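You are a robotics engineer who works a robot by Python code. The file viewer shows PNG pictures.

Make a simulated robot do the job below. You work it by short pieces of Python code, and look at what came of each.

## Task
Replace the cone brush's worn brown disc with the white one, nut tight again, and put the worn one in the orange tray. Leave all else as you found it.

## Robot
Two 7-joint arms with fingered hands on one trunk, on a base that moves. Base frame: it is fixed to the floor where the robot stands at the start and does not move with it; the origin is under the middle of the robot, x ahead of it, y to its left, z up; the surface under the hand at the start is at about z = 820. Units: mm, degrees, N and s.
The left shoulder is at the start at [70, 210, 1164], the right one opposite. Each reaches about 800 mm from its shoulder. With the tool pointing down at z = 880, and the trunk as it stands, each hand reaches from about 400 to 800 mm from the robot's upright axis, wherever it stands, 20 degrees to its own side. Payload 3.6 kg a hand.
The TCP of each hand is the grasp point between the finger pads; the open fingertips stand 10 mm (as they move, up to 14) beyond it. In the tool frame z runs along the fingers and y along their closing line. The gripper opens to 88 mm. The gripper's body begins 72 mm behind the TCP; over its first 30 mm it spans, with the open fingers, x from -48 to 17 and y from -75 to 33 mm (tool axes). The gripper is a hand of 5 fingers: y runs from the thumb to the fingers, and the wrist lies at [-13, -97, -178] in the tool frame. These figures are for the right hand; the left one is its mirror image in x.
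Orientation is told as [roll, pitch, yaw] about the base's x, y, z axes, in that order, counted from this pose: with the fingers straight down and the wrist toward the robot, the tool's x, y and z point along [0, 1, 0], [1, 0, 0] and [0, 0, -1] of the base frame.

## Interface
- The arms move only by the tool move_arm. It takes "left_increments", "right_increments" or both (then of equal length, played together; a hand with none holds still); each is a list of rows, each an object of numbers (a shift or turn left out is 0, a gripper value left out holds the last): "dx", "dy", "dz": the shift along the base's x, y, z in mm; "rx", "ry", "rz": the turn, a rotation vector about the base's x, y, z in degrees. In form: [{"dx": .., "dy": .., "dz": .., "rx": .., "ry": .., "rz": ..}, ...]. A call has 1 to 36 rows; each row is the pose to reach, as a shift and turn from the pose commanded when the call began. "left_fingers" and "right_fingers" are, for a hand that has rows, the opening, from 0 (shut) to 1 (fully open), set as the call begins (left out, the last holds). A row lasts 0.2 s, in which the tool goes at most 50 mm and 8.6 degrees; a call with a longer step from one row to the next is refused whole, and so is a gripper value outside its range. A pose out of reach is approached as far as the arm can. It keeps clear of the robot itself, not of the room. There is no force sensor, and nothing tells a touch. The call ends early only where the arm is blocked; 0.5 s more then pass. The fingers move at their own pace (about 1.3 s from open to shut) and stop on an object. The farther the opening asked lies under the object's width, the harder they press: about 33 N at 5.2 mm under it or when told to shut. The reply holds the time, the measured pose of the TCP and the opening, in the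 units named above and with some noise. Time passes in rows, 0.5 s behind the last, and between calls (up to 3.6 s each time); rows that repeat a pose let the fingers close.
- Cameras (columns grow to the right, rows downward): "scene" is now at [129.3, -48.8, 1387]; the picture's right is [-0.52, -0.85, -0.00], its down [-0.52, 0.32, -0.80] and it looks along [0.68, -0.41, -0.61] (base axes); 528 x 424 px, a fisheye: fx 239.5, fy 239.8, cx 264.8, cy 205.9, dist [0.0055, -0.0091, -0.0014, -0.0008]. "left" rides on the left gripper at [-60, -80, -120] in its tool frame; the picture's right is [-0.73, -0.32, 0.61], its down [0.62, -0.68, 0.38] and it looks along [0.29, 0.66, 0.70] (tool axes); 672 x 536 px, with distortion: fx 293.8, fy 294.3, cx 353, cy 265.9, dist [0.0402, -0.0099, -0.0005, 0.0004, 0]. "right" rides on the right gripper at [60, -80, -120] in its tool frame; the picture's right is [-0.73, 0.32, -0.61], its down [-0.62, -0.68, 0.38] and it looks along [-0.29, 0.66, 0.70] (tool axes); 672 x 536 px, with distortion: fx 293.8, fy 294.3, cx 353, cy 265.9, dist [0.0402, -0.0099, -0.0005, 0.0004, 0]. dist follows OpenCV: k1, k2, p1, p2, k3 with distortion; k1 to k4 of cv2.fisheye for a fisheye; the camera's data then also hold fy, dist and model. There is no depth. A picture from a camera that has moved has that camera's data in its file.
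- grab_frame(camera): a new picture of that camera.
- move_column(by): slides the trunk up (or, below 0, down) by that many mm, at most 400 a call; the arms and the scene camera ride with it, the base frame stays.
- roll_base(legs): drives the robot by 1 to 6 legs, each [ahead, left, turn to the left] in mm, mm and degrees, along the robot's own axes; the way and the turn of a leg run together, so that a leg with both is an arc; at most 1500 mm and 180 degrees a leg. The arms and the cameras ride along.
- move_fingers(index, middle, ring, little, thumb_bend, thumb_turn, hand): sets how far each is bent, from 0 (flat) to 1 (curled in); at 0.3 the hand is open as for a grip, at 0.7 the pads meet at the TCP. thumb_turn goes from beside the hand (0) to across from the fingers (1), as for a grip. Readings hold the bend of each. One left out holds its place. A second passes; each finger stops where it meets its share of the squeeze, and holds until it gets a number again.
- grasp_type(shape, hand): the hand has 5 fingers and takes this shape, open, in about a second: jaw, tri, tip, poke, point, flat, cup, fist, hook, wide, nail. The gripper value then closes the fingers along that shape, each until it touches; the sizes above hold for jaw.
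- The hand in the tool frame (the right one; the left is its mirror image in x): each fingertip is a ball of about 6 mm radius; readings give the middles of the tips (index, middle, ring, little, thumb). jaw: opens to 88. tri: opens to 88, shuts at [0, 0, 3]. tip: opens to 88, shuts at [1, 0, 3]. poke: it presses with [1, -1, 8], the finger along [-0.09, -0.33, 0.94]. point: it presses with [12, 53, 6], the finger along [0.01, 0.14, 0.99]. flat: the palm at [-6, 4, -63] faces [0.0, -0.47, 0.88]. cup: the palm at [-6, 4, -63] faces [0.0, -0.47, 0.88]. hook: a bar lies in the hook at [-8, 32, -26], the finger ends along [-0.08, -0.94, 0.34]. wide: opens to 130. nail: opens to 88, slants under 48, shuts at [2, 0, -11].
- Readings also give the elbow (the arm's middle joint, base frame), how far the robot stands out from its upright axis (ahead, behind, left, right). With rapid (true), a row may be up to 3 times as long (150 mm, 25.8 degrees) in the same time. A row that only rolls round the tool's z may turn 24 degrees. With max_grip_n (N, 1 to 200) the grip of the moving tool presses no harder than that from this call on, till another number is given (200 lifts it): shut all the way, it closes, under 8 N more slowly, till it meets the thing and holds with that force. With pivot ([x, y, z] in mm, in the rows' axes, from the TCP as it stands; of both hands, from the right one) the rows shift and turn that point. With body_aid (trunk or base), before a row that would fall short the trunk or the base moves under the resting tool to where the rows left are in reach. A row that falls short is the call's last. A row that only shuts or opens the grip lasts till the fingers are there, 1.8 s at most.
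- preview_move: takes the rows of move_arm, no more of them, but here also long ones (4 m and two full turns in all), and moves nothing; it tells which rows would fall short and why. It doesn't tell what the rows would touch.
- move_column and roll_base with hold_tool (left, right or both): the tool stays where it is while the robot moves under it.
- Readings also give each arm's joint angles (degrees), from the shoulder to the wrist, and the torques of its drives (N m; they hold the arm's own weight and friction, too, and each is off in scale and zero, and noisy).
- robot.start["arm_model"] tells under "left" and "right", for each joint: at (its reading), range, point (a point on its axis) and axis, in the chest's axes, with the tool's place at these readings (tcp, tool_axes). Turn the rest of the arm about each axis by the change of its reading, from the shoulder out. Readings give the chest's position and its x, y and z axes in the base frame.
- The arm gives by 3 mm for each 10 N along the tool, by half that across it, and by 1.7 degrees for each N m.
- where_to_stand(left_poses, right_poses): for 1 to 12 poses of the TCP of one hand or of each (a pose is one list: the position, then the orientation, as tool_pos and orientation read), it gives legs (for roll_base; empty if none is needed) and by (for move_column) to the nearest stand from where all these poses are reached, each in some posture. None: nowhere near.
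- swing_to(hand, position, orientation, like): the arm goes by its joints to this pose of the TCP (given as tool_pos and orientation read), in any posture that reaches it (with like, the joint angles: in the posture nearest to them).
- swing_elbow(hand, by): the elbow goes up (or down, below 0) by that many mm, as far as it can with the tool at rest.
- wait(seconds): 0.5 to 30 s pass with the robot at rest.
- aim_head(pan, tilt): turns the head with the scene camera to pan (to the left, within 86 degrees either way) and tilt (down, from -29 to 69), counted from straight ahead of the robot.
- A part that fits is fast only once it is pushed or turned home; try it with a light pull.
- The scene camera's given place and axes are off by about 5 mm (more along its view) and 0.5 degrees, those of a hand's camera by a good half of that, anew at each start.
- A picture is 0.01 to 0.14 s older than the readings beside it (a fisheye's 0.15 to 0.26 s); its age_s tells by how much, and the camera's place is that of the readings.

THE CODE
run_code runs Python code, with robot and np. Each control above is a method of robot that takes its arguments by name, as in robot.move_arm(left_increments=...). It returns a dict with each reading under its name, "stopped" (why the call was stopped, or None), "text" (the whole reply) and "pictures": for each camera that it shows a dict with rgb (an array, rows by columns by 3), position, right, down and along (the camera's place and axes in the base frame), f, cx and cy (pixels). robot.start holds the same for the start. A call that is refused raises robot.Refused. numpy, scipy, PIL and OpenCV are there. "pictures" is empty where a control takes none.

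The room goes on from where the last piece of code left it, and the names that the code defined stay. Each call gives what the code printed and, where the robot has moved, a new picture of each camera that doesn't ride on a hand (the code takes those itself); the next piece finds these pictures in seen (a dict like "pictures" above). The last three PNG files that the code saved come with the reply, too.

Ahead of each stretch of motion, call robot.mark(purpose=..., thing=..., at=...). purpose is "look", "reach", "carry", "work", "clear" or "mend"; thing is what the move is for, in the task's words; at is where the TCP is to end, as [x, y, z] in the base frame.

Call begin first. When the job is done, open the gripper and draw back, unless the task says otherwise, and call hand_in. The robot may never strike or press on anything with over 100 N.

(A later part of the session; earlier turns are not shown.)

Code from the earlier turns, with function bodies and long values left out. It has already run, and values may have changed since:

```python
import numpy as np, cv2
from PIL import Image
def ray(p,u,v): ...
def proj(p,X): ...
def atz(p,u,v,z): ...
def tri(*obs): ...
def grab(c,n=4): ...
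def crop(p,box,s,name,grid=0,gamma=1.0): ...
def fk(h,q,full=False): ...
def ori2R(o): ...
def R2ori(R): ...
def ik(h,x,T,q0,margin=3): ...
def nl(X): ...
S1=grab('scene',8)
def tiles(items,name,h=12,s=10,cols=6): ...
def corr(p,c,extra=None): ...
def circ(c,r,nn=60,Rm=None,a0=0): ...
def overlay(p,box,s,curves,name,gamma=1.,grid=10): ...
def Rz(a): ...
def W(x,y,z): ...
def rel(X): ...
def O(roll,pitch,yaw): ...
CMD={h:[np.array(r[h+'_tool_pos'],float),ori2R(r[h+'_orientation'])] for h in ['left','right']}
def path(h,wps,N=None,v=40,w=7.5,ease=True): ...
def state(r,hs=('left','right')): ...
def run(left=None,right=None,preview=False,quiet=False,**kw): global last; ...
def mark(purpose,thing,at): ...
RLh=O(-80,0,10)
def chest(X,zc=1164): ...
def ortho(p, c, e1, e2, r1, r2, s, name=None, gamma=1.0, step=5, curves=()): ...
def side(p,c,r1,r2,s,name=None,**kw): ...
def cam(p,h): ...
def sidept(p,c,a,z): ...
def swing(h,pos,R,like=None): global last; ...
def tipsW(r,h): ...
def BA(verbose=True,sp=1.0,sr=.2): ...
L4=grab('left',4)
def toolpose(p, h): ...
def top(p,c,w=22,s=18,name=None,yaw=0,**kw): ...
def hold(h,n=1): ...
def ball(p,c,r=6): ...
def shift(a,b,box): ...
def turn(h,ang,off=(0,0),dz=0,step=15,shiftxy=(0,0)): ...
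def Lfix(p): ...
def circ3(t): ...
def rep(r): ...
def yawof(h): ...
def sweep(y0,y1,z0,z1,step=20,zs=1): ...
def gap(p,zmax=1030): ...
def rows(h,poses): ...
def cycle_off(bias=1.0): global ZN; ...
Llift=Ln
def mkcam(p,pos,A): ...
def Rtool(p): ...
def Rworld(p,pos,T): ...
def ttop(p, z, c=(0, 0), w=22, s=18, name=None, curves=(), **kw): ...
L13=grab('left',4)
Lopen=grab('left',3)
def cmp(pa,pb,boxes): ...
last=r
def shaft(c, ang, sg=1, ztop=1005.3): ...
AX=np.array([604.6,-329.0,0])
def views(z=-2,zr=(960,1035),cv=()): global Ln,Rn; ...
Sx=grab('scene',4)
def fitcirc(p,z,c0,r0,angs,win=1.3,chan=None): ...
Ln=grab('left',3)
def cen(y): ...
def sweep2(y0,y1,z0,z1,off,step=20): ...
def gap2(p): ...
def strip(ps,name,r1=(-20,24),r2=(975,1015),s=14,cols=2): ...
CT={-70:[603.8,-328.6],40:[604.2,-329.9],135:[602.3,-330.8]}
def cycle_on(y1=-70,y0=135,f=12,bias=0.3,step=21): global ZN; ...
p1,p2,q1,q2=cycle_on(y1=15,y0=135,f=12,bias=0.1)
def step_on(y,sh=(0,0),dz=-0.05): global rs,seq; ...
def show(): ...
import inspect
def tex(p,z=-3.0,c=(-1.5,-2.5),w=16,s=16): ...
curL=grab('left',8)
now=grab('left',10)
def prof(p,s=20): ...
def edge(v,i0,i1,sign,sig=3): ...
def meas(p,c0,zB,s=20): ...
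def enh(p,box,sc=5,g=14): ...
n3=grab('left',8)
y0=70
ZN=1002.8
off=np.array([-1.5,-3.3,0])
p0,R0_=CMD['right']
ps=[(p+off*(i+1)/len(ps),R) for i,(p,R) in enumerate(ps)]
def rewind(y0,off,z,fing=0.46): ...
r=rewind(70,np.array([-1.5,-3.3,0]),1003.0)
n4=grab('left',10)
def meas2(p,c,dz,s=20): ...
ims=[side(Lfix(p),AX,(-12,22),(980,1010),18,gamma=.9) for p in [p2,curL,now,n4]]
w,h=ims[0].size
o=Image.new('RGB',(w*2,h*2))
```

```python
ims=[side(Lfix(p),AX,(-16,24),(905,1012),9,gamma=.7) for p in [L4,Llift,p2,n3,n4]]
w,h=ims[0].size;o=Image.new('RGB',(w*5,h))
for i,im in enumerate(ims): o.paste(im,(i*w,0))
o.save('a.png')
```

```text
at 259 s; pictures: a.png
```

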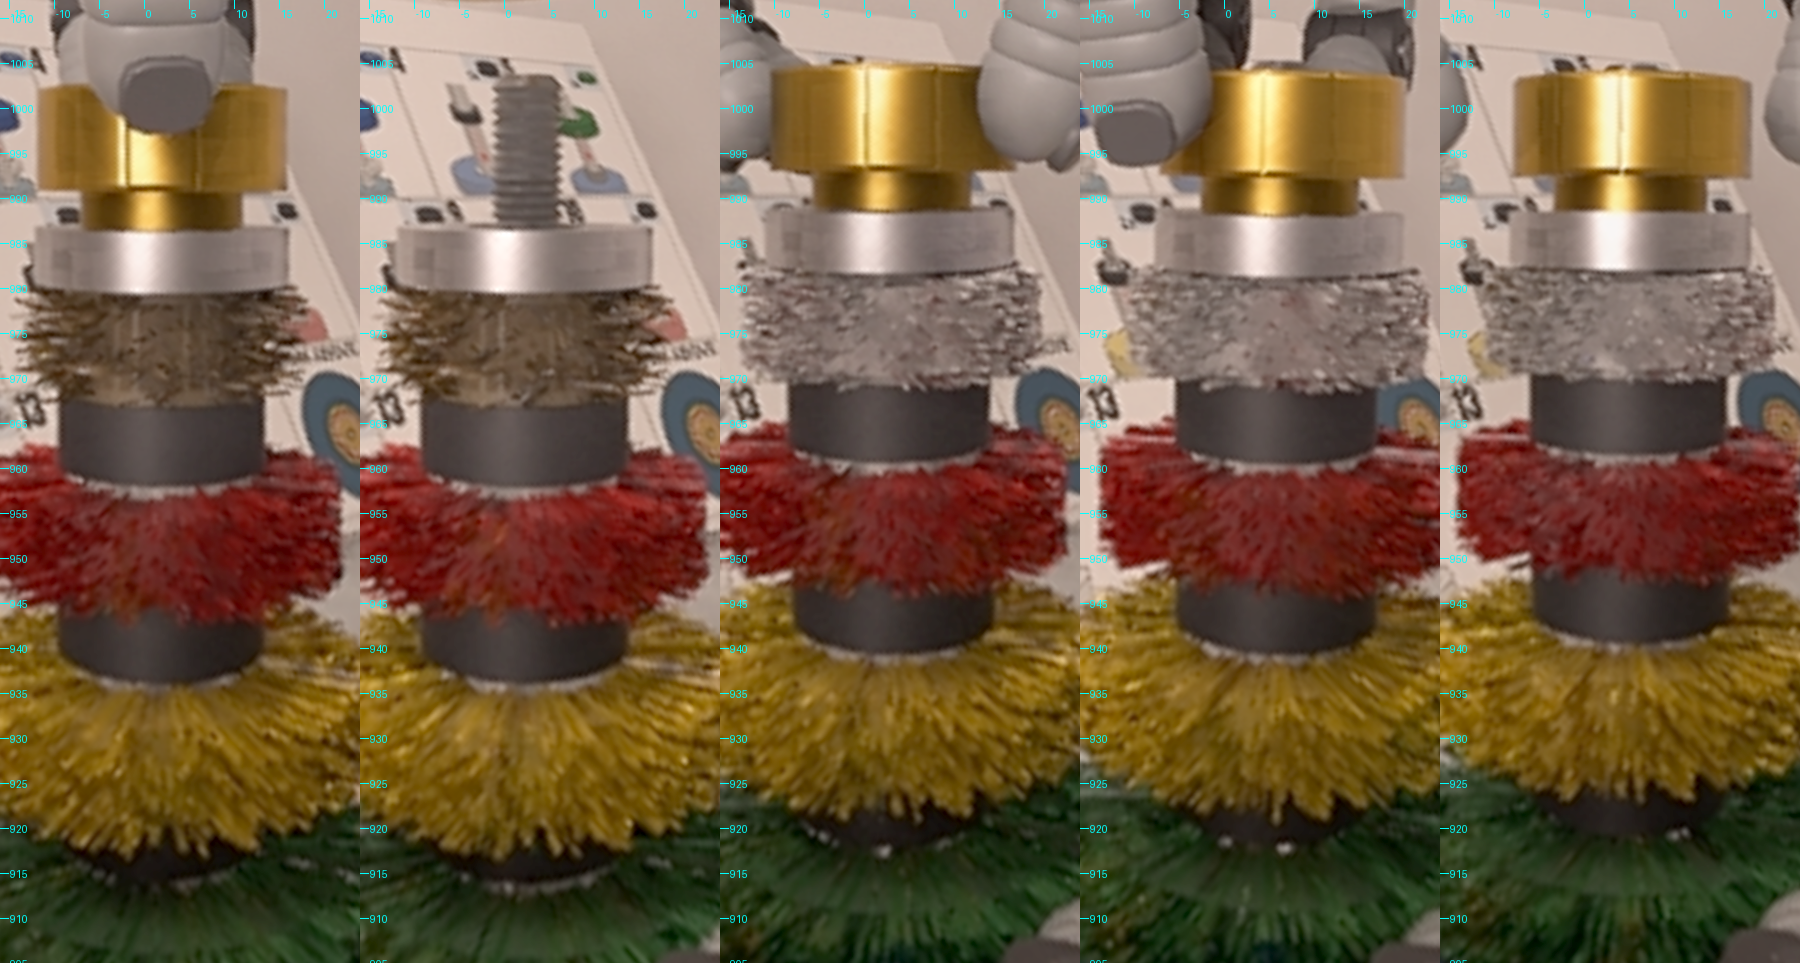

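```python
seq=[n4];rs=[]
p0,R0_=CMD['right'];p1=p0+R0_@np.array([-1.5,-1.2,0])
mark('work','nut (tighten)',p1)
r=run(hold('left',2),[(p1,R0_)]*2,right_fingers=0,left_fingers=0,max_grip_n=28,quiet=True);rep(r)
seq.append(grab('left',3));rs.append(grab('right',3))
r=step_on(25,sh=(0.0,1.0),dz=-0.1)
print(r['right_joint torques'],r['left_joint torques'],r['left_fingertips'])
show()
```

```text
260.1 [0.2, 0.0, 45.4] err [ 0.4  3.7 -1. ] 22.9 [[7.1, 16.1, 2.9], [-6.9, 15.5, 2.5], [2.3, -19.3, 2.7]] (array([ 0.8, -1.1]), 18.3) [0.07, 0.18, -0.03] [-0.15, 1.3, 0.18]
263.1 [-0.1, -0.5, 0.4] err [-1.2  2.3  8. ] 0.0 [[9.6, 0.7, 2.5], [-8.8, -1.8, 0.7], [0.8, 5.7, -2.0]] (array([ 0.9, -4.3]), 10.0) [1.6, 0.71, 0.0] [0.04, 2.42, 0.16]
[1.59, -5.37, -0.65, 3.43, 1.6, 0.71, 0.0] [5.79, -4.19, 0.8, 6.57, 0.04, 2.42, 0.16] [[-0.5, 22.9, 4.3], [6.8, -3.6, -44.8], [20.9, -5.4, -50.8], [32.3, -7.5, -55.6], [0.5, -21.0, 1.8]]
at 264 s; pictures: scene, a.png, b.png
```

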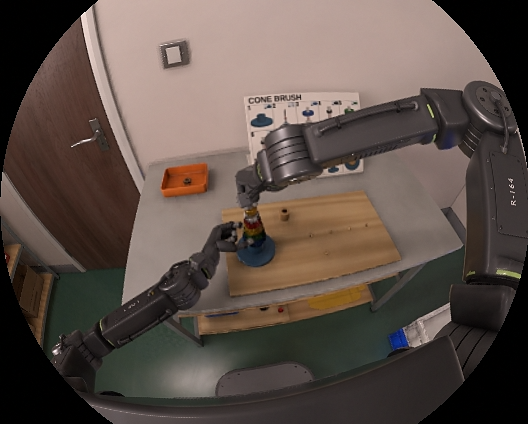

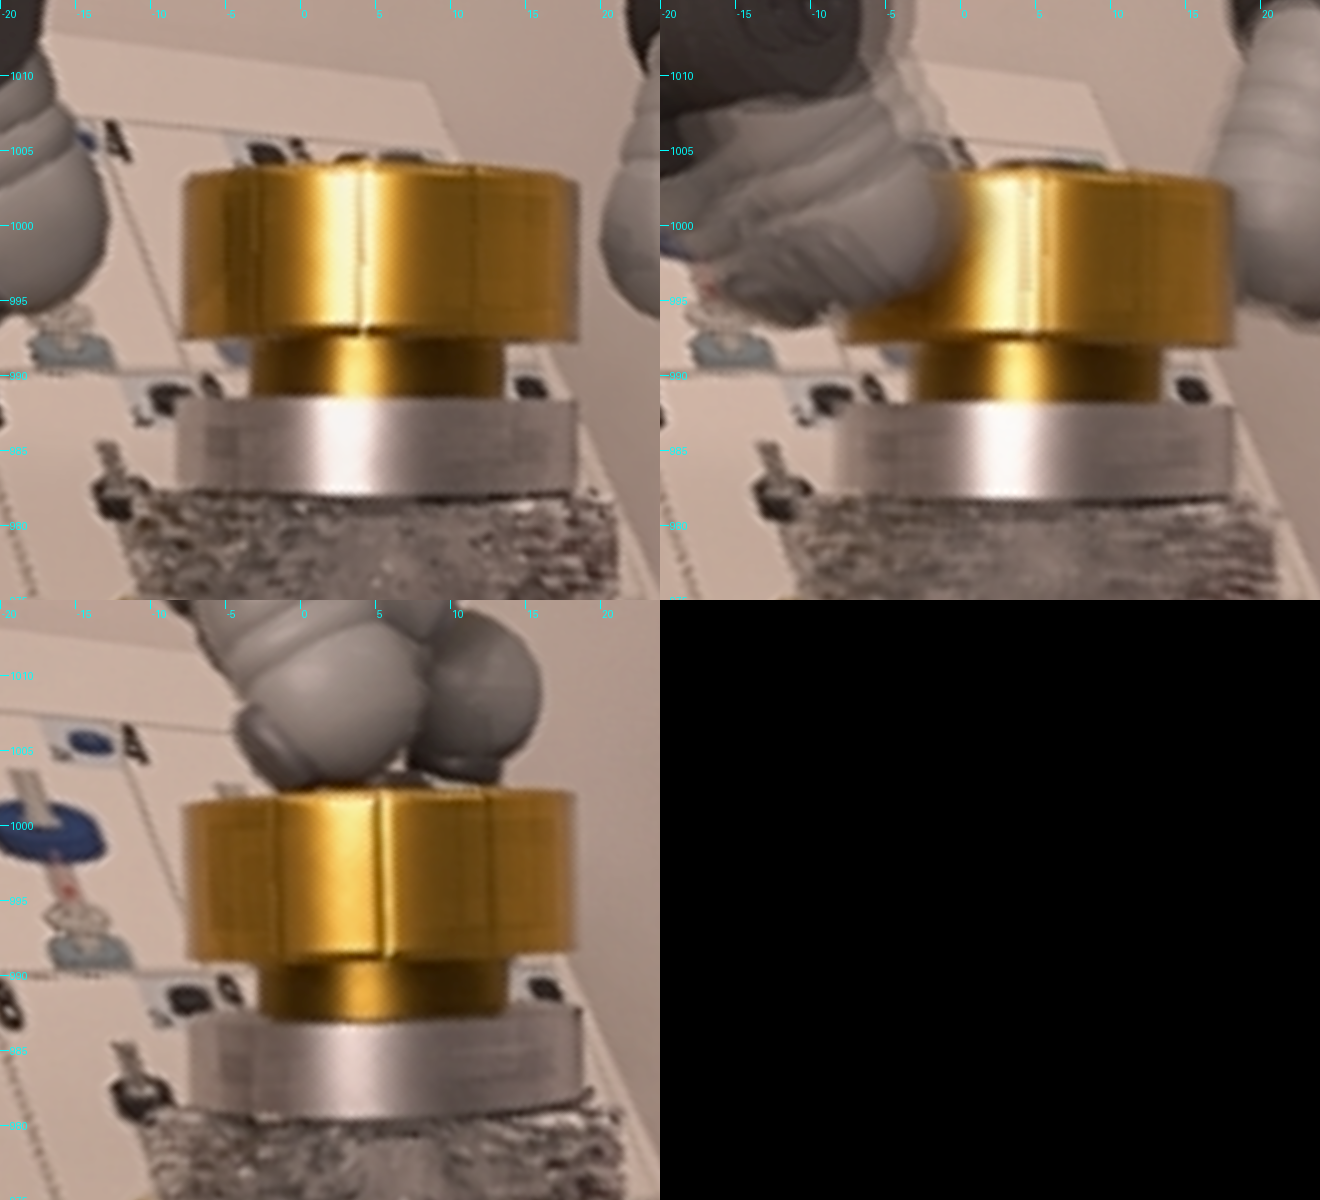

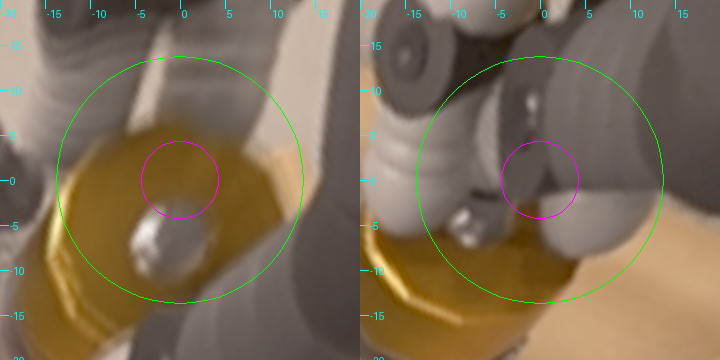

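```python
Lq=grab('left',4);Rq=grab('right',4)
state(last)
a=Image.fromarray(np.clip(Lq['rgb']*1.4,0,255).astype(np.uint8)).resize((1008,804),Image.BICUBIC);a.save('l.png')
Image.fromarray(Rq['rgb']).save('r.png')
S=grab('scene',3);Image.fromarray(S['rgb']).crop((200,160,310,280)).resize((880,960),Image.BICUBIC).save('s.png')
```

```text
left pos [607.6, -318.3, 916.1] ori [-79.8, -0.1, -14.3] err [ 4.3  5.3 -0.6] [ 0.2 -0.1  0.2] open 29.4 
   q [24.6, 38.0, -60.4, 116.0, -20.1, -23.4, 144.4] tq [5.79, -4.19, 0.8, 6.57, 0.04, 2.42, 0.16] 
   tips [[-0.5, 22.9, 4.3], [6.8, -3.6, -44.8], [20.9, -5.4, -50.8], [32.3, -7.5, -55.6], [0.5, -21.0, 1.8]] [0.54, 0.97, 0.98, 0.99, 0.57, 1.0]
right pos [601.7, -331.6, 1010.9] ori [-0.1, -0.5, 0.4] err [-1.2  2.3  8. ] [-0.1 -0.5 -0.1] open 0.0 
   q [120.4, 33.6, -119.5, 122.7, 66.4, -51.0, 75.5] tq [1.59, -5.37, -0.65, 3.43, 1.6, 0.71, 0.0] 
   tips [[9.6, 0.7, 2.5], [-8.8, -1.8, 0.7], [-20.8, -7.3, -51.2], [-31.5, -7.0, -55.2], [0.8, 5.7, -2.0]] [0.71, 0.73, 0.98, 0.99, 0.78, 1.0]
at 265 s; pictures: l.png, r.png, s.png
```

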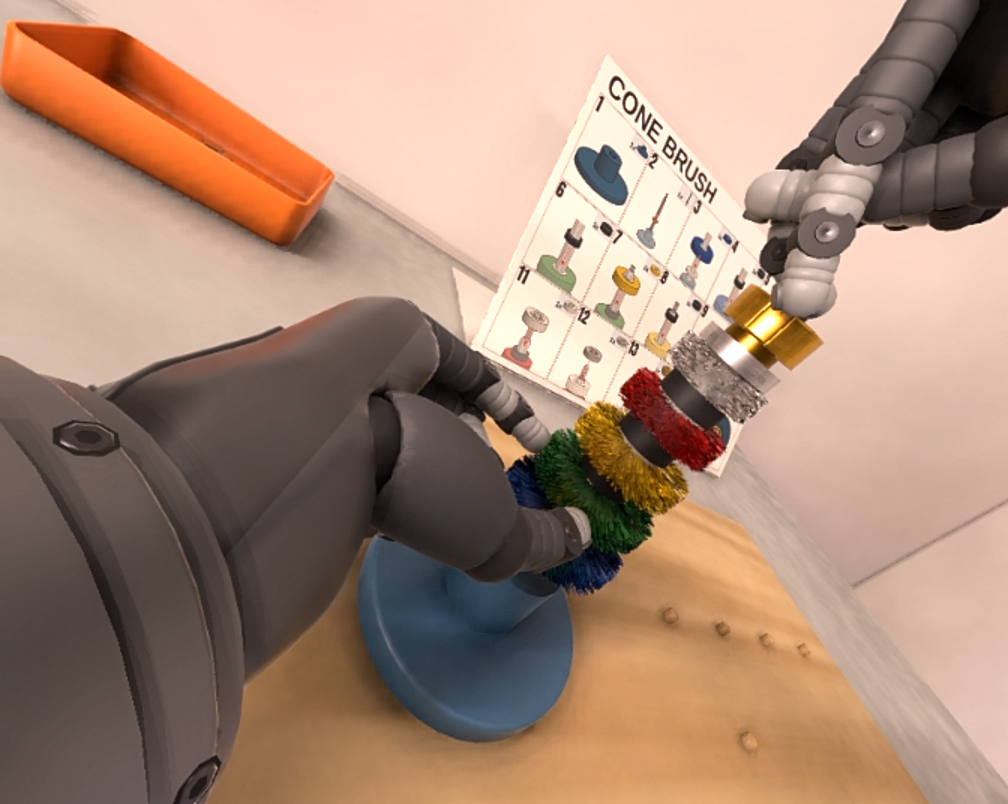

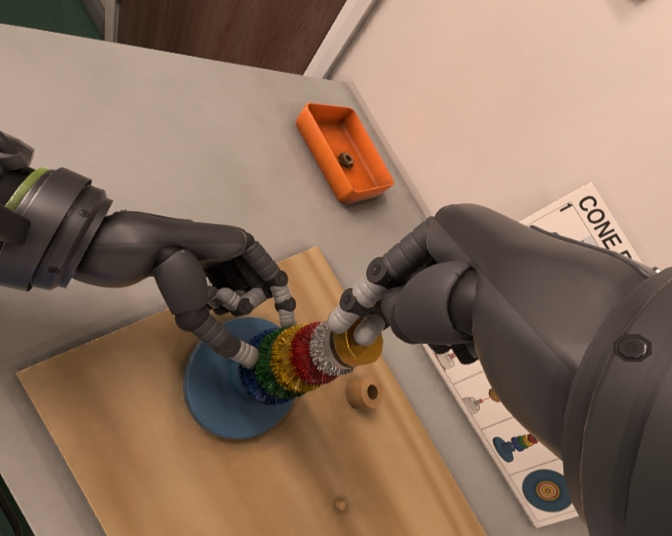

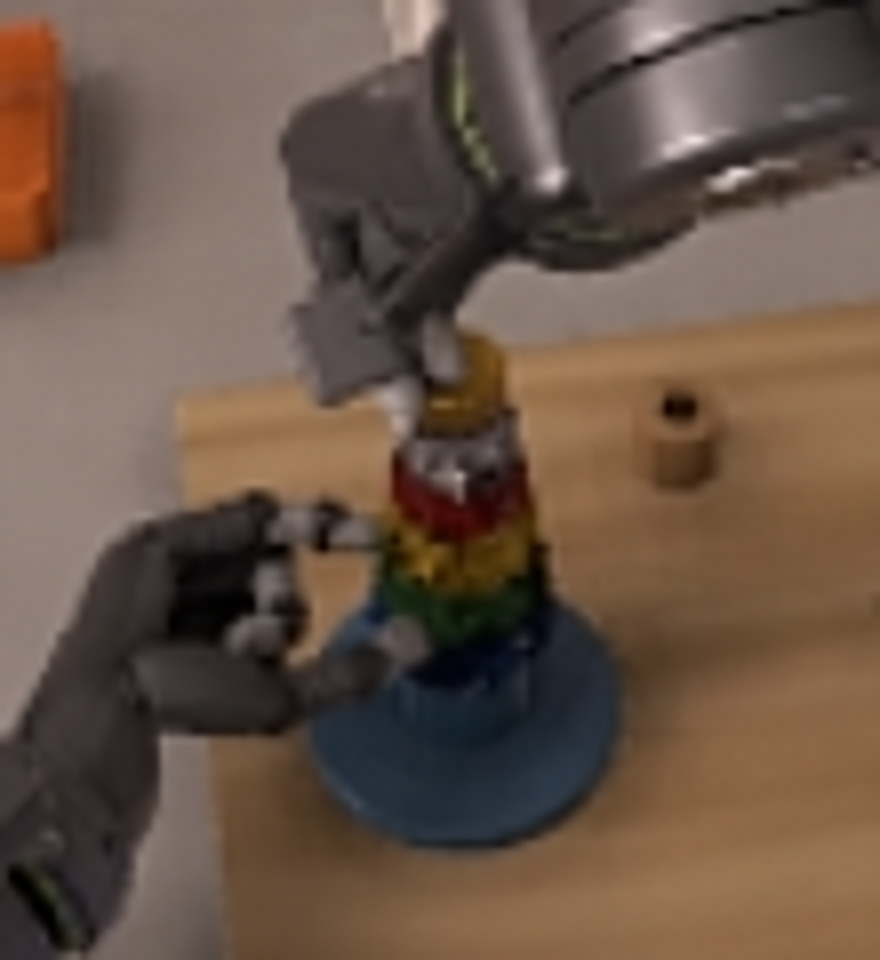

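```python
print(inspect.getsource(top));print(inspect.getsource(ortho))
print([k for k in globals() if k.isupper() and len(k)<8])
box=(225,190,295,280)
o=Image.new('RGB',(3*560,720))
for i,p in enumerate([S1,Sx,S]): o.paste(Image.fromarray(p['rgb']).crop(box).resize((560,720),Image.BICUBIC),(560*i,0))
o.save('s.png')
a=side(cam(Rq,'R'),[603,-331],(-70,70),(800,1030),4,gamma=.8);b=side(cam(Lq,'L'),[603,-331],(-70,70),(800,1030),4,gamma=.8)
o=Image.new('RGB',(a.width*2,a.height));o.paste(a,(0,0));o.paste(b,(a.width,0));o.save('a.png')
print(cam(Rq,'R')['position'],cam(Lq,'L')['position'])
```

```text
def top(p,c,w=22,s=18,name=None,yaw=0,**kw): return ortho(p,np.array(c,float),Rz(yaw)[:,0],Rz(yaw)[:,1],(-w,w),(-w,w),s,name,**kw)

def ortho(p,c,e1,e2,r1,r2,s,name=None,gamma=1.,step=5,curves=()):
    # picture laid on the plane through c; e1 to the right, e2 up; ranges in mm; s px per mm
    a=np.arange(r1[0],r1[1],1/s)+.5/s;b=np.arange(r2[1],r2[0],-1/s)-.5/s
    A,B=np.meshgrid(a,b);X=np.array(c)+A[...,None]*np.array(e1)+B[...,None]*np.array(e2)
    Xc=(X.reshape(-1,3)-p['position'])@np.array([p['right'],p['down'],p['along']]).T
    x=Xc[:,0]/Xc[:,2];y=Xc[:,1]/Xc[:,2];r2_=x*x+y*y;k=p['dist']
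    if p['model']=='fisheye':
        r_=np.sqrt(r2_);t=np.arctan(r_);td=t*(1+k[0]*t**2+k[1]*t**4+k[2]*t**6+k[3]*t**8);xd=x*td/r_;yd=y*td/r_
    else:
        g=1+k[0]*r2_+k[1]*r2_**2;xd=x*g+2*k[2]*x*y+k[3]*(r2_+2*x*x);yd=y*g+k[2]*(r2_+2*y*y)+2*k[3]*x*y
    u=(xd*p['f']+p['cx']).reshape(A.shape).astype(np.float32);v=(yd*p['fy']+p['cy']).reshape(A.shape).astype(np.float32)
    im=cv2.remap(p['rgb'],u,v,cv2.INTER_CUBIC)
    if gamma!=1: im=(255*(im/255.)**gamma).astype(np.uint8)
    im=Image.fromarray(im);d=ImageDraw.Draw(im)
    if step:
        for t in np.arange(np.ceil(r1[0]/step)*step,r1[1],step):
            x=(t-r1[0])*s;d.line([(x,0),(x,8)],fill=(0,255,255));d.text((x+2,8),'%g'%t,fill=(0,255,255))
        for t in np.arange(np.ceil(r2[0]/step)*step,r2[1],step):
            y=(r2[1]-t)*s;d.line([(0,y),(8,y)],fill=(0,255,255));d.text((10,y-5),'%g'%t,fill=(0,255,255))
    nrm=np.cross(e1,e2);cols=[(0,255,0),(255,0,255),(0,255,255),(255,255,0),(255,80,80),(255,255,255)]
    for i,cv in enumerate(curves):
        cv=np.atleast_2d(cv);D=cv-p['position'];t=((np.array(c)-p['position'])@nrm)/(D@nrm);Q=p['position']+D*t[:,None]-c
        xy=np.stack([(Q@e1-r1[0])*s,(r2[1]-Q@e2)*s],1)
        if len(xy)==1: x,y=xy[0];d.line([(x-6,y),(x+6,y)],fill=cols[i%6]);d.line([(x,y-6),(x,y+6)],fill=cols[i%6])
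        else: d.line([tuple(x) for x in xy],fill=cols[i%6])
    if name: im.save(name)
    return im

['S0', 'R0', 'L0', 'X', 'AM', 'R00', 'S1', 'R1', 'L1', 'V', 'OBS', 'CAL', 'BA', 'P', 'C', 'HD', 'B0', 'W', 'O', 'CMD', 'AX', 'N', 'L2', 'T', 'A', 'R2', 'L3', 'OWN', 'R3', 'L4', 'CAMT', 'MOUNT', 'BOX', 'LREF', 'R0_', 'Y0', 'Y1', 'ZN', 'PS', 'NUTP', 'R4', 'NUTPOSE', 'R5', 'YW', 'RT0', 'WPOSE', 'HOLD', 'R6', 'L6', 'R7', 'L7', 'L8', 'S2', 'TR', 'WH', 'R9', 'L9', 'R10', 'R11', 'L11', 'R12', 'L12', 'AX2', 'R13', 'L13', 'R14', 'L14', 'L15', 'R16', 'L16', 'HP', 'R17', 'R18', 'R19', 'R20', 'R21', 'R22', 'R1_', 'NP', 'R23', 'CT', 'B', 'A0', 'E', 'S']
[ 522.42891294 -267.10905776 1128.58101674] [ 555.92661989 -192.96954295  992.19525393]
at 265 s; pictures: s.png, a.png
```

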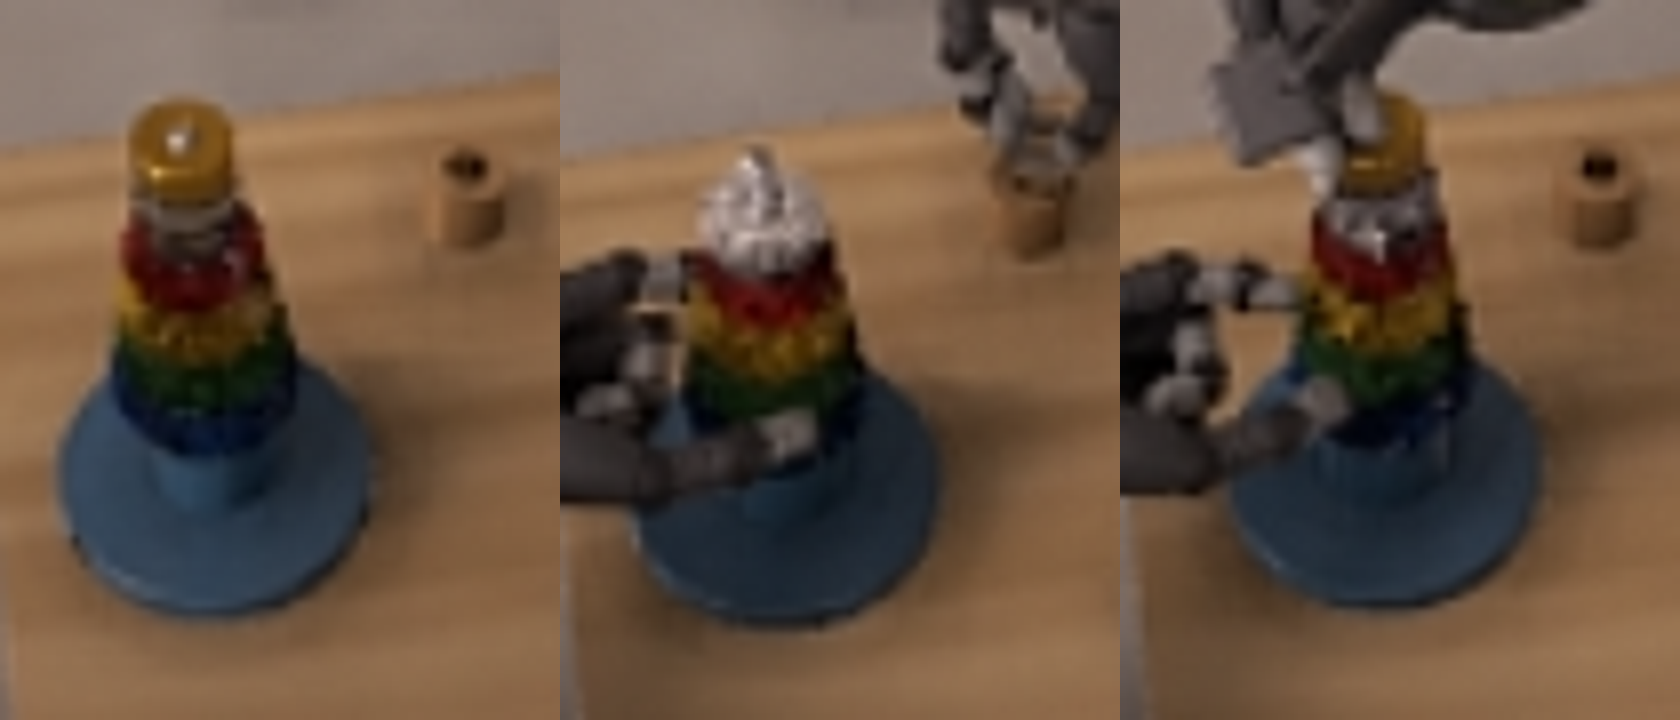

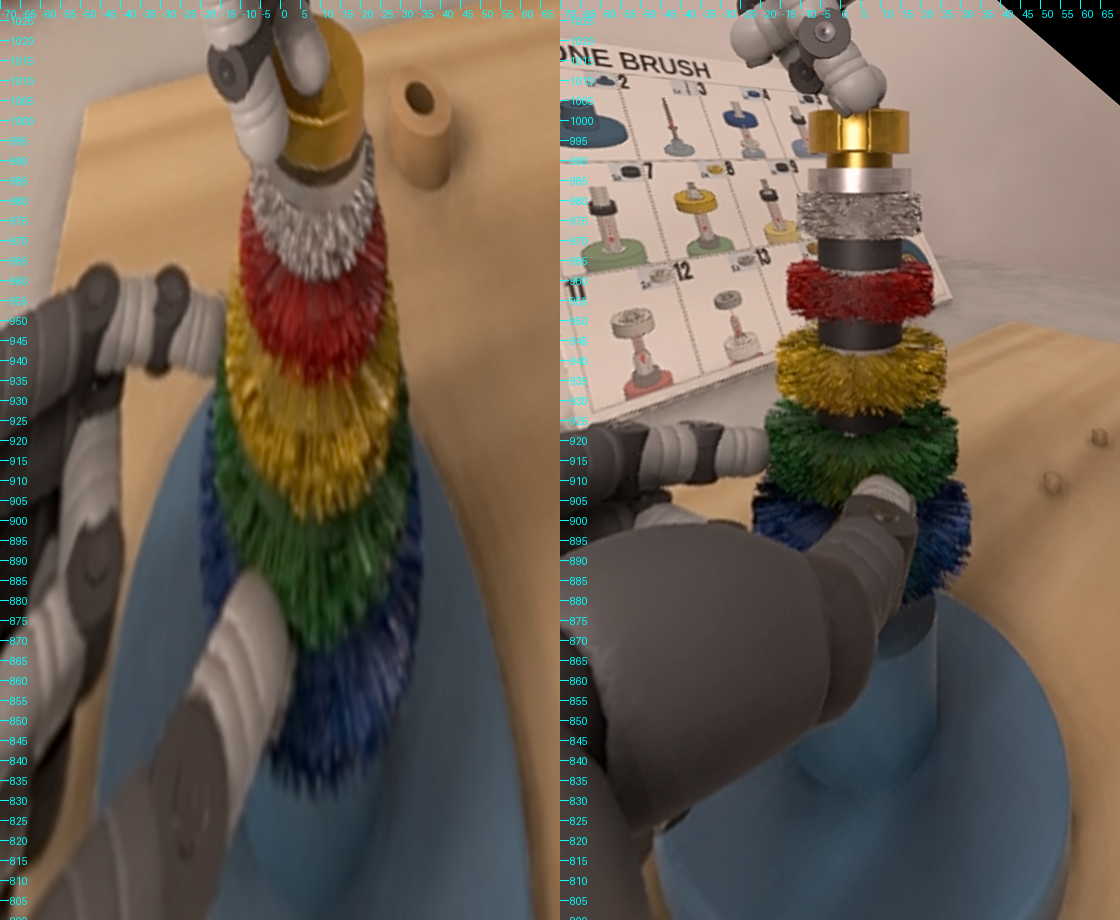

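```python
g=robot.grab_frame(camera='right');state(g)
p0,R0_=CMD['right']
mark('mend','nut (lift the slipped fingers off)',p0+[0,0,18])
r=run(hold('left',4),[(p0+[0,0,z],R0_) for z in (4,11,17,19)],left_fingers=0.68,max_grip_n=20)
Lq=grab('left',4);Rq=grab('right',4)
a=side(cam(Rq,'R'),[601.4,-338.7],(-70,70),(800,1030),4,gamma=.8);b=side(cam(Lq,'L'),[601.4,-338.7],(-70,70),(800,1030),4,gamma=.8)
o=Image.new('RGB',(a.width*2,a.height));o.paste(a,(0,0));o.paste(b,(a.width,0));o.save('a.png')
print(cam(Rq,'R')['position'],cam(Lq,'L')['position'])
```

```text
Traceback (most recent call last):
  File "code108", line 1, in <module>
    g=robot.grab_frame(camera='right');state(g)
                                       ~~~~~^^^
  File "code11", line 38, in state
    print(h,'pos',r[h+'_tool_pos'],'ori',r[h+'_orientation'],'err',(np.array(r[h+'_tool_pos'])-CMD[h][0]).round(1),np.degrees(Rot.from_matrix(ori2R(r[h+'_orientation'])@CMD[h][1].T).as_rotvec()).round(1),'open',r[h+'_opening'],'\n   q',r[h+'_joint angles'],'tq',r[h+'_joint torques'],'\n   tips',r[h+'_fingertips'],r[h+'_bend'])
                  ~^^^^^^^^^^^^^^^
KeyError: 'left_tool_pos'
at 265 s; pictures: none, as the robot has not moved
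```

```python
p0,R0_=CMD['right']
mark('mend','nut (lift the slipped fingers off)',p0+[0,0,19])
r=run(hold('left',4),[(p0+[0,0,z],R0_) for z in (3,10,16,19)],left_fingers=0.68,max_grip_n=20)
Lq=grab('left',4);Rq=grab('right',4)
a=side(cam(Rq,'R'),[601.4,-338.7],(-70,70),(800,1030),4,gamma=.8);b=side(cam(Lq,'L'),[601.4,-338.7],(-70,70),(800,1030),4,gamma=.8)
o=Image.new('RGB',(a.width*2,a.height));o.paste(a,(0,0));o.paste(b,(a.width,0));o.save('a.png')
print(cam(Rq,'R')['position'],cam(Lq,'L')['position'])
```

```text
left pos [605.1, -323.1, 914.3] ori [-80.0, 0.0, -14.5] err [ 1.8  0.5 -2.4] [0. 0. 0.] open 61.1 
   q [24.5, 37.1, -60.5, 115.7, -20.5, -23.5, 144.2] tq [5.21, 2.79, 2.34, 4.36, -0.18, 0.72, 0.17] 
   tips [[0.8, 35.8, 3.4], [8.1, -2.9, -38.8], [20.1, -5.7, -47.4], [29.4, -7.3, -51.8], [0.5, -35.5, 3.4]] [0.42, 0.93, 0.95, 0.96, 0.43, 0.99]
right pos [603.0, -333.1, 1019.4] ori [0.0, 0.0, 0.5] err [ 0.1  0.8 -2.5] [0. 0. 0.] open 0.0 
   q [122.1, 33.5, -119.3, 122.9, 69.2, -51.2, 74.3] tq [11.81, -0.74, 4.85, -1.56, -0.3, 0.04, 0.01] 
   tips [[4.4, -4.4, 0.9], [-7.9, -8.3, -1.6], [-21.4, -4.0, -54.5], [-31.2, -5.3, -58.9], [-0.6, 20.6, -10.4]] [0.73, 0.75, 1.0, 1.0, 0.82, 1.0]
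[ 521.83652086 -270.0309672  1142.10410491] [ 554.11749647 -200.25021226  993.40116612]
at 266 s; pictures: scene, a.png
```

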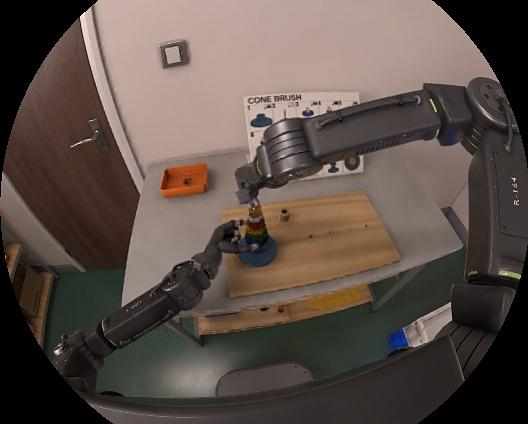

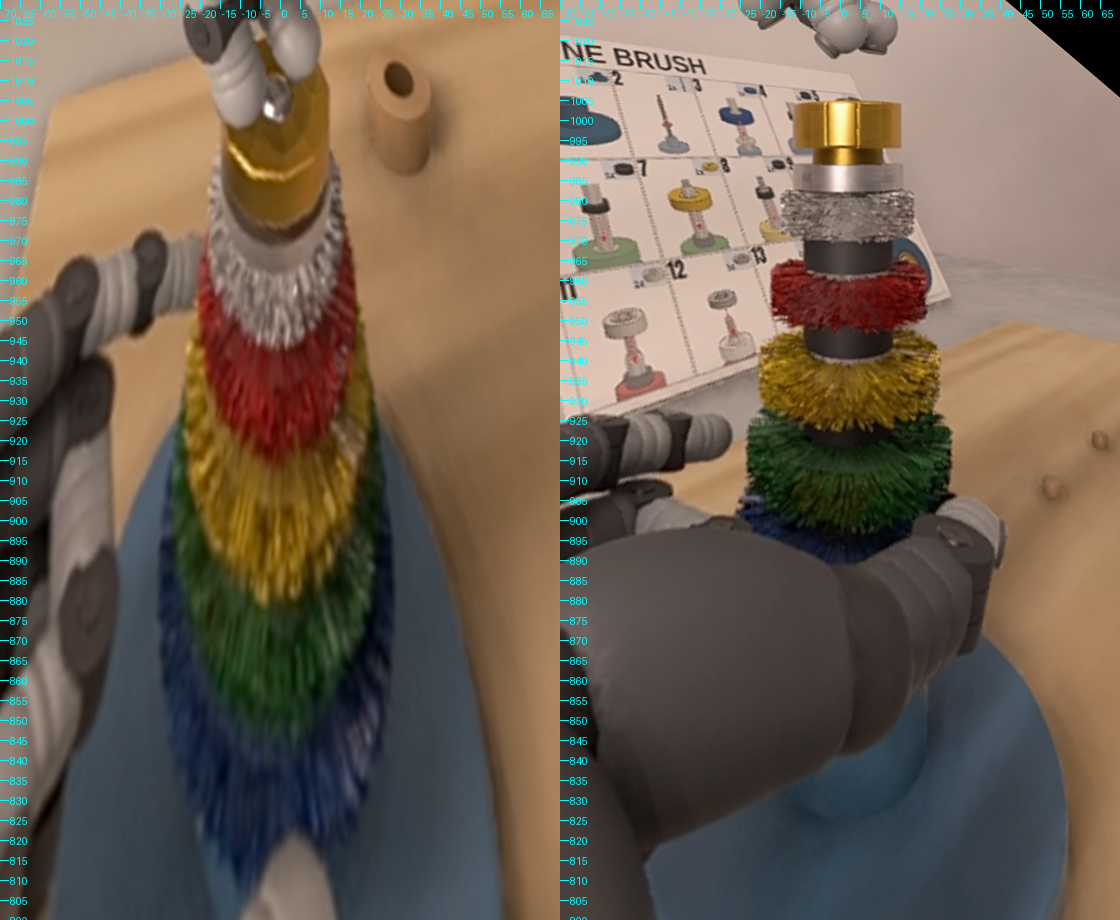

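```python
Lq=grab('left',10);Rq=grab('right',8)
def widths(p,c):
    s=20;im=np.array(side(p,c,(-22,22),(930,1012),s,gamma=1,step=0)).astype(float)
    I=lambda z:int((1012-z)*s);J=lambda a:int((a+22)*s);Aa=lambda j:(j+.5)/s-22
    gold=(im[...,0]-im[...,2])/(im[...,0]+im[...,2]+1);lum=im.mean(2)
    row=lum[I(968.5):I(966.5)].mean(0);l=Aa(edge(row,J(-17),J(-6),-1));rr=Aa(edge(row,J(6),J(17),1))
    row=gold[I(991.3):I(989.8)].mean(0);l2=Aa(edge(row,J(-14),J(-4),1));r2=Aa(edge(row,J(4),J(14),-1))
    d=np.linalg.norm(np.array(c[:2])-p['position'][:2])
    print('dist',round(d,1),'spacer c %.2f w %.2f collar c %.2f w %.2f'%((l+rr)/2,rr-l,(l2+r2)/2,r2-l2))
for n,p,c in [('L4',L4,[604.6,-329]),('Llift',Llift,[604.6,-329]),('Lopen',Lopen,[604.6,-329]),('L13',L13,[604.6,-329]),('now',Lq,[601.4,-338.7])]:
    print(n,end=' ');widths(cam(p,'L'),c)
c=[599.5,-335.5]
ims=[side(cam(L4,'L'),[604.6,-329],(-25,25),(905,1012),8,gamma=.8),side(cam(Lq,'L'),c,(-25,25),(905,1012),8,gamma=.8),top(cam(Rq,'R'),[c[0],c[1],1003.5],w=25,s=15,curves=[circ([c[0],c[1],1003.5],13.7),circ([c[0],c[1],1003.5],4)],gamma=.8)]
o=Image.new('RGB',(sum(i.width for i in ims),ims[0].height));x=0
for i in ims:o.paste(i,(x,0));x+=i.width
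o.save('a.png')
```

```text
L4 dist 135.1 spacer c -0.90 w 22.56 collar c -0.86 w 17.10
Llift dist 135.1 spacer c -1.14 w 22.79 collar c -2.56 w 13.67
Lopen dist 137.1 spacer c 0.04 w 24.95 collar c 2.06 w 13.83
L13 dist 178.6 spacer c -1.50 w 25.49 collar c -0.40 w 10.27
now dist 146.3 spacer c 2.07 w 22.39 collar c 2.04 w 17.13
at 266 s; pictures: a.png
```

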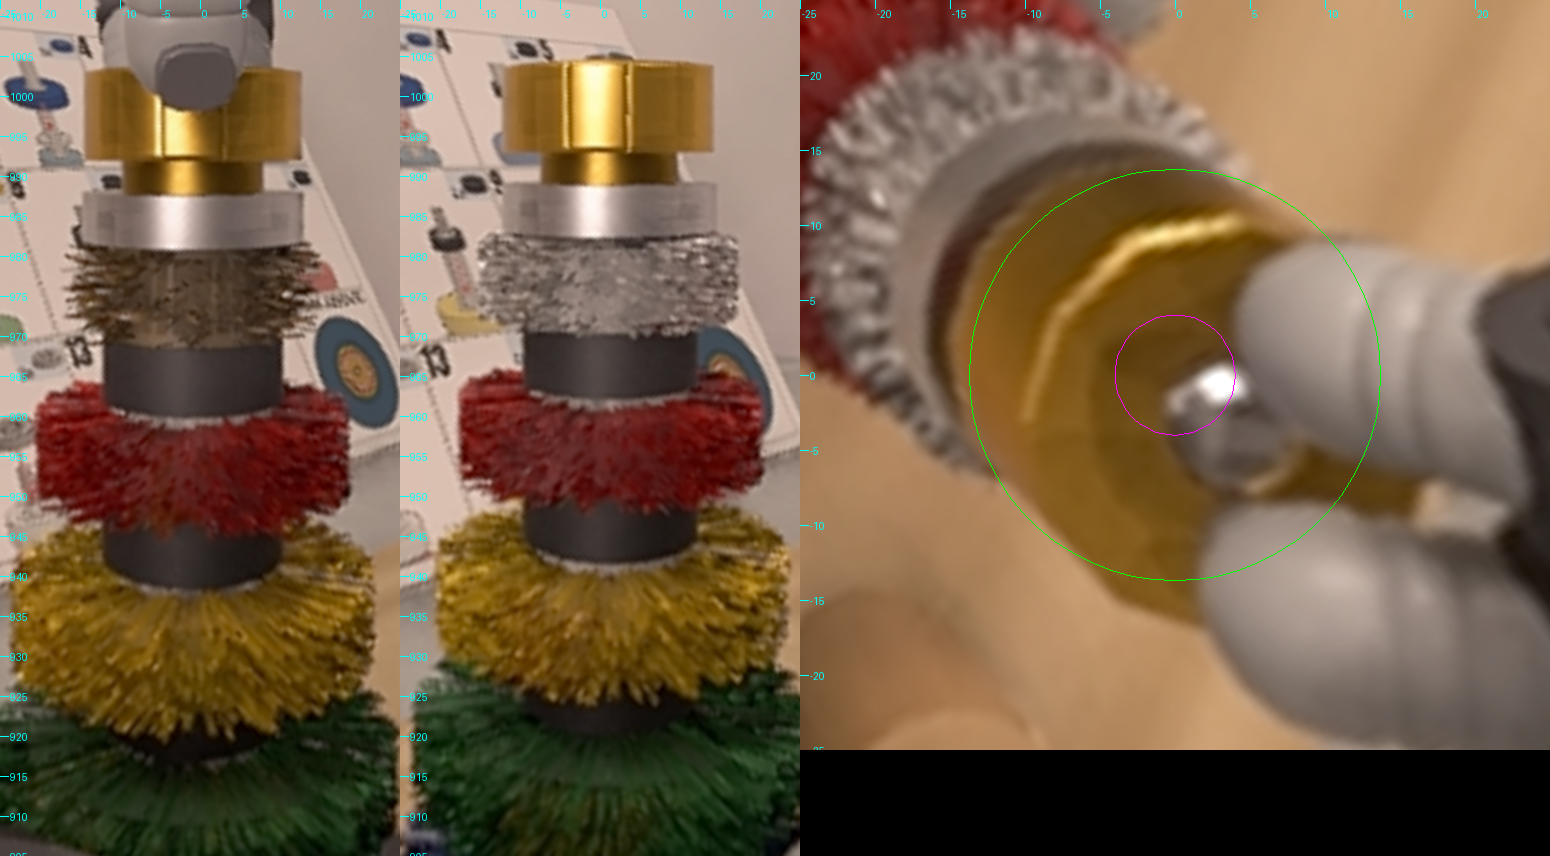

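```python
CT={k:[v[0]-1.5,v[1]-8.8] for k,v in CT.items()}
AXo=AX.copy();AX=np.array([599.5,-339.5,0])
pl=np.array([598.6,-338.2,917.3])
y0=70;pr=cen(y0)+[-1.5,-2.0,1020]
mark('mend','cone brush (hold it anew by the green disc)',pl)
L=path('left',[(pl,RLh)],N=6)
R=path('right',[(pr,O(0,0,y0))],N=7,w=8)
r=run(L+[L[-1]],R,left_fingers=0.72,right_fingers=0.48,max_grip_n=20)
Lq=grab('left',4);Rq=grab('right',4)
c=AX
ims=[side(cam(Lq,'L'),c,(-60,60),(860,1030),5,gamma=.8),top(cam(Rq,'R'),[c[0],c[1],914],w=65,s=6.5,curves=[circ([602,-338.5,914],24)],gamma=.8)]
o=Image.new('RGB',(sum(i.width for i in ims),ims[0].height));x=0
for i in ims:o.paste(i,(x,0));x+=i.width
o.save('a.png')
```

```text
left pos [600.4, -337.0, 914.0] ori [-79.9, -0.2, -14.4] err [ 1.8  1.2 -3.3] [ 0.  -0.2  0.1] open 65.4 
   q [25.3, 34.6, -61.4, 114.6, -20.3, -24.8, 143.1] tq [5.37, 1.89, 2.62, 4.34, -0.19, 0.79, 0.15] 
   tips [[0.2, 36.7, 3.8], [8.1, -2.9, -38.8], [20.1, -5.7, -47.4], [31.1, -6.7, -52.1], [0.5, -37.4, 3.1]] [0.41, 0.93, 0.95, 0.96, 0.4, 0.99]
right pos [600.4, -339.5, 1018.3] ori [0.2, 0.1, 45.5] err [-0.2  1.5 -1.7] [ 0.1  0.2 -0. ] open 41.7 
   q [112.7, 41.4, -112.3, 111.5, 107.8, -41.0, -7.0] tq [11.95, -0.99, 5.67, -1.27, 0.21, 0.27, 0.0] 
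   tips [[7.4, 27.4, 3.9], [-8.2, 27.2, 2.9], [-20.3, -5.8, -46.1], [-30.4, -7.0, -51.9], [0.5, -28.0, 3.1]] [0.51, 0.51, 0.95, 0.96, 0.51, 1.0]
at 270 s; pictures: scene, a.png
```

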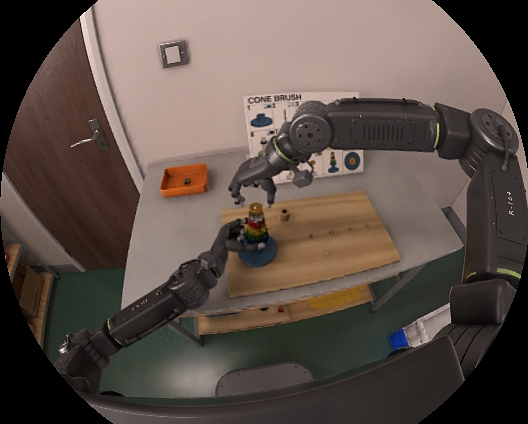

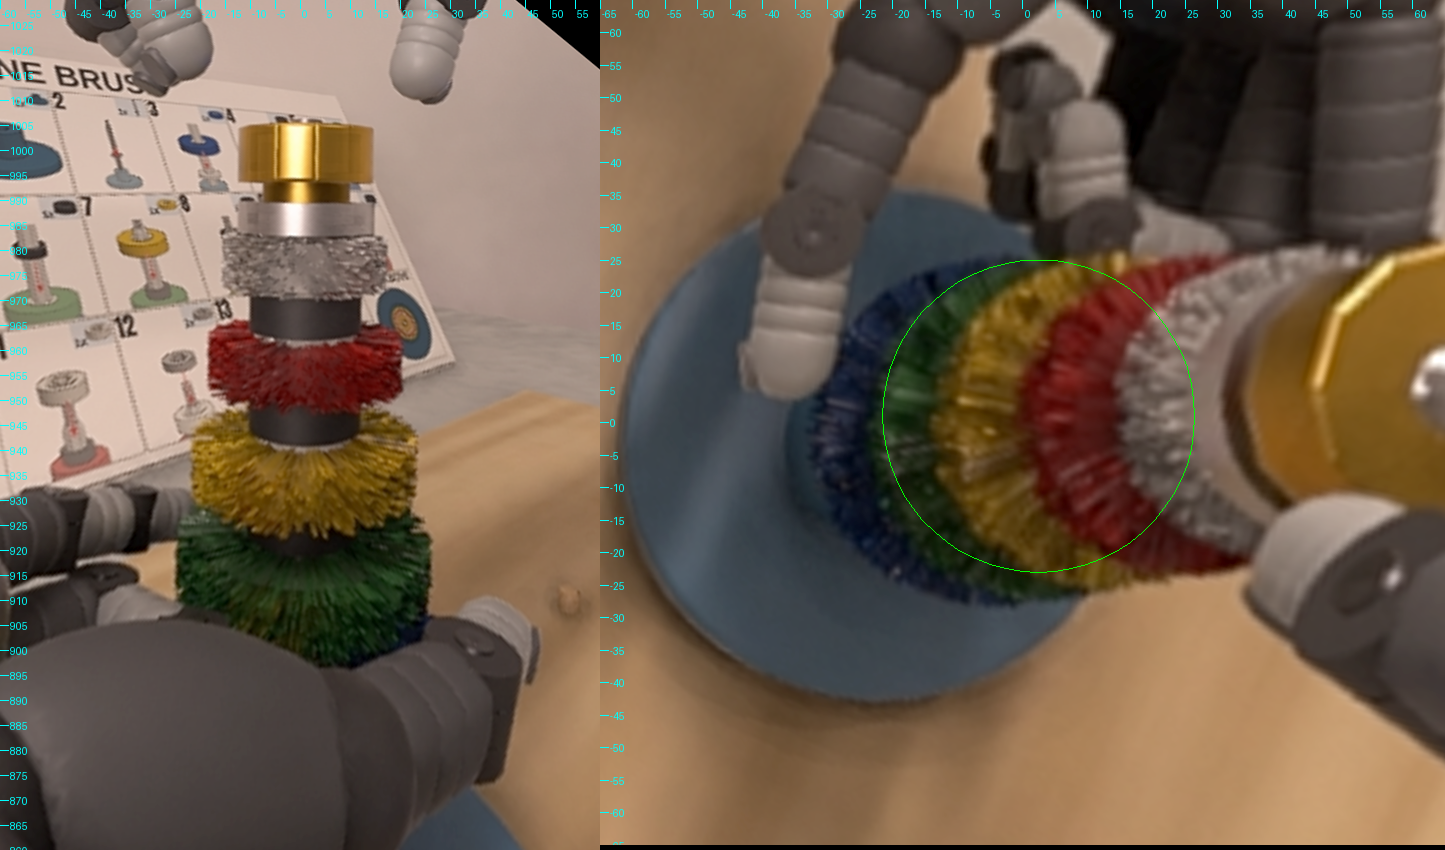

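```python
pl=CMD['left'][0]+[0,0,1.2];pr=CMD['right'][0]*[1,1,0]+[0.3,0.3,1000.5]
mark('reach','nut',pr)
r=run([(pl,RLh)]*5,path('right',[(pr,None)],N=5),left_fingers=0,max_grip_n=20)
Lq=grab('left',8);LREF=cam(Lq,'L')
views(-3.5)
widths(cam(Ln,'L'),AX)
```

```text
left pos [601.0, -336.2, 916.4] ori [-80.0, -0.2, -14.4] err [ 2.4  2.  -2.1] [-0.  -0.2  0.1] open 48.1 
   q [25.7, 34.9, -61.5, 115.1, -19.7, -25.2, 143.0] tq [5.91, 2.75, 2.29, 4.49, -0.25, 0.65, 0.22] 
   tips [[0.3, 31.4, 3.6], [7.5, -3.0, -39.8], [20.1, -5.7, -47.4], [31.1, -6.7, -52.1], [0.7, -26.9, 3.1]] [0.46, 0.93, 0.95, 0.96, 0.49, 1.0]
right pos [601.7, -338.7, 1000.1] ori [0.1, 0.2, 45.3] err [ 0.8  2.  -0.4] [-0.1  0.2 -0.2] open 41.7 
   q [111.8, 40.8, -114.6, 111.6, 106.0, -38.3, -6.6] tq [12.78, -1.7, 5.47, -1.17, 0.17, 0.34, -0.02] 
   tips [[7.4, 27.4, 3.9], [-8.2, 27.2, 2.9], [-20.3, -5.8, -46.1], [-30.4, -7.0, -51.9], [0.5, -28.0, 3.1]] [0.51, 0.51, 0.95, 0.96, 0.51, 1.0]
dist 135.2 spacer c 0.43 w 22.21 collar c 0.13 w 16.90
at 274 s; pictures: scene, v.png
```

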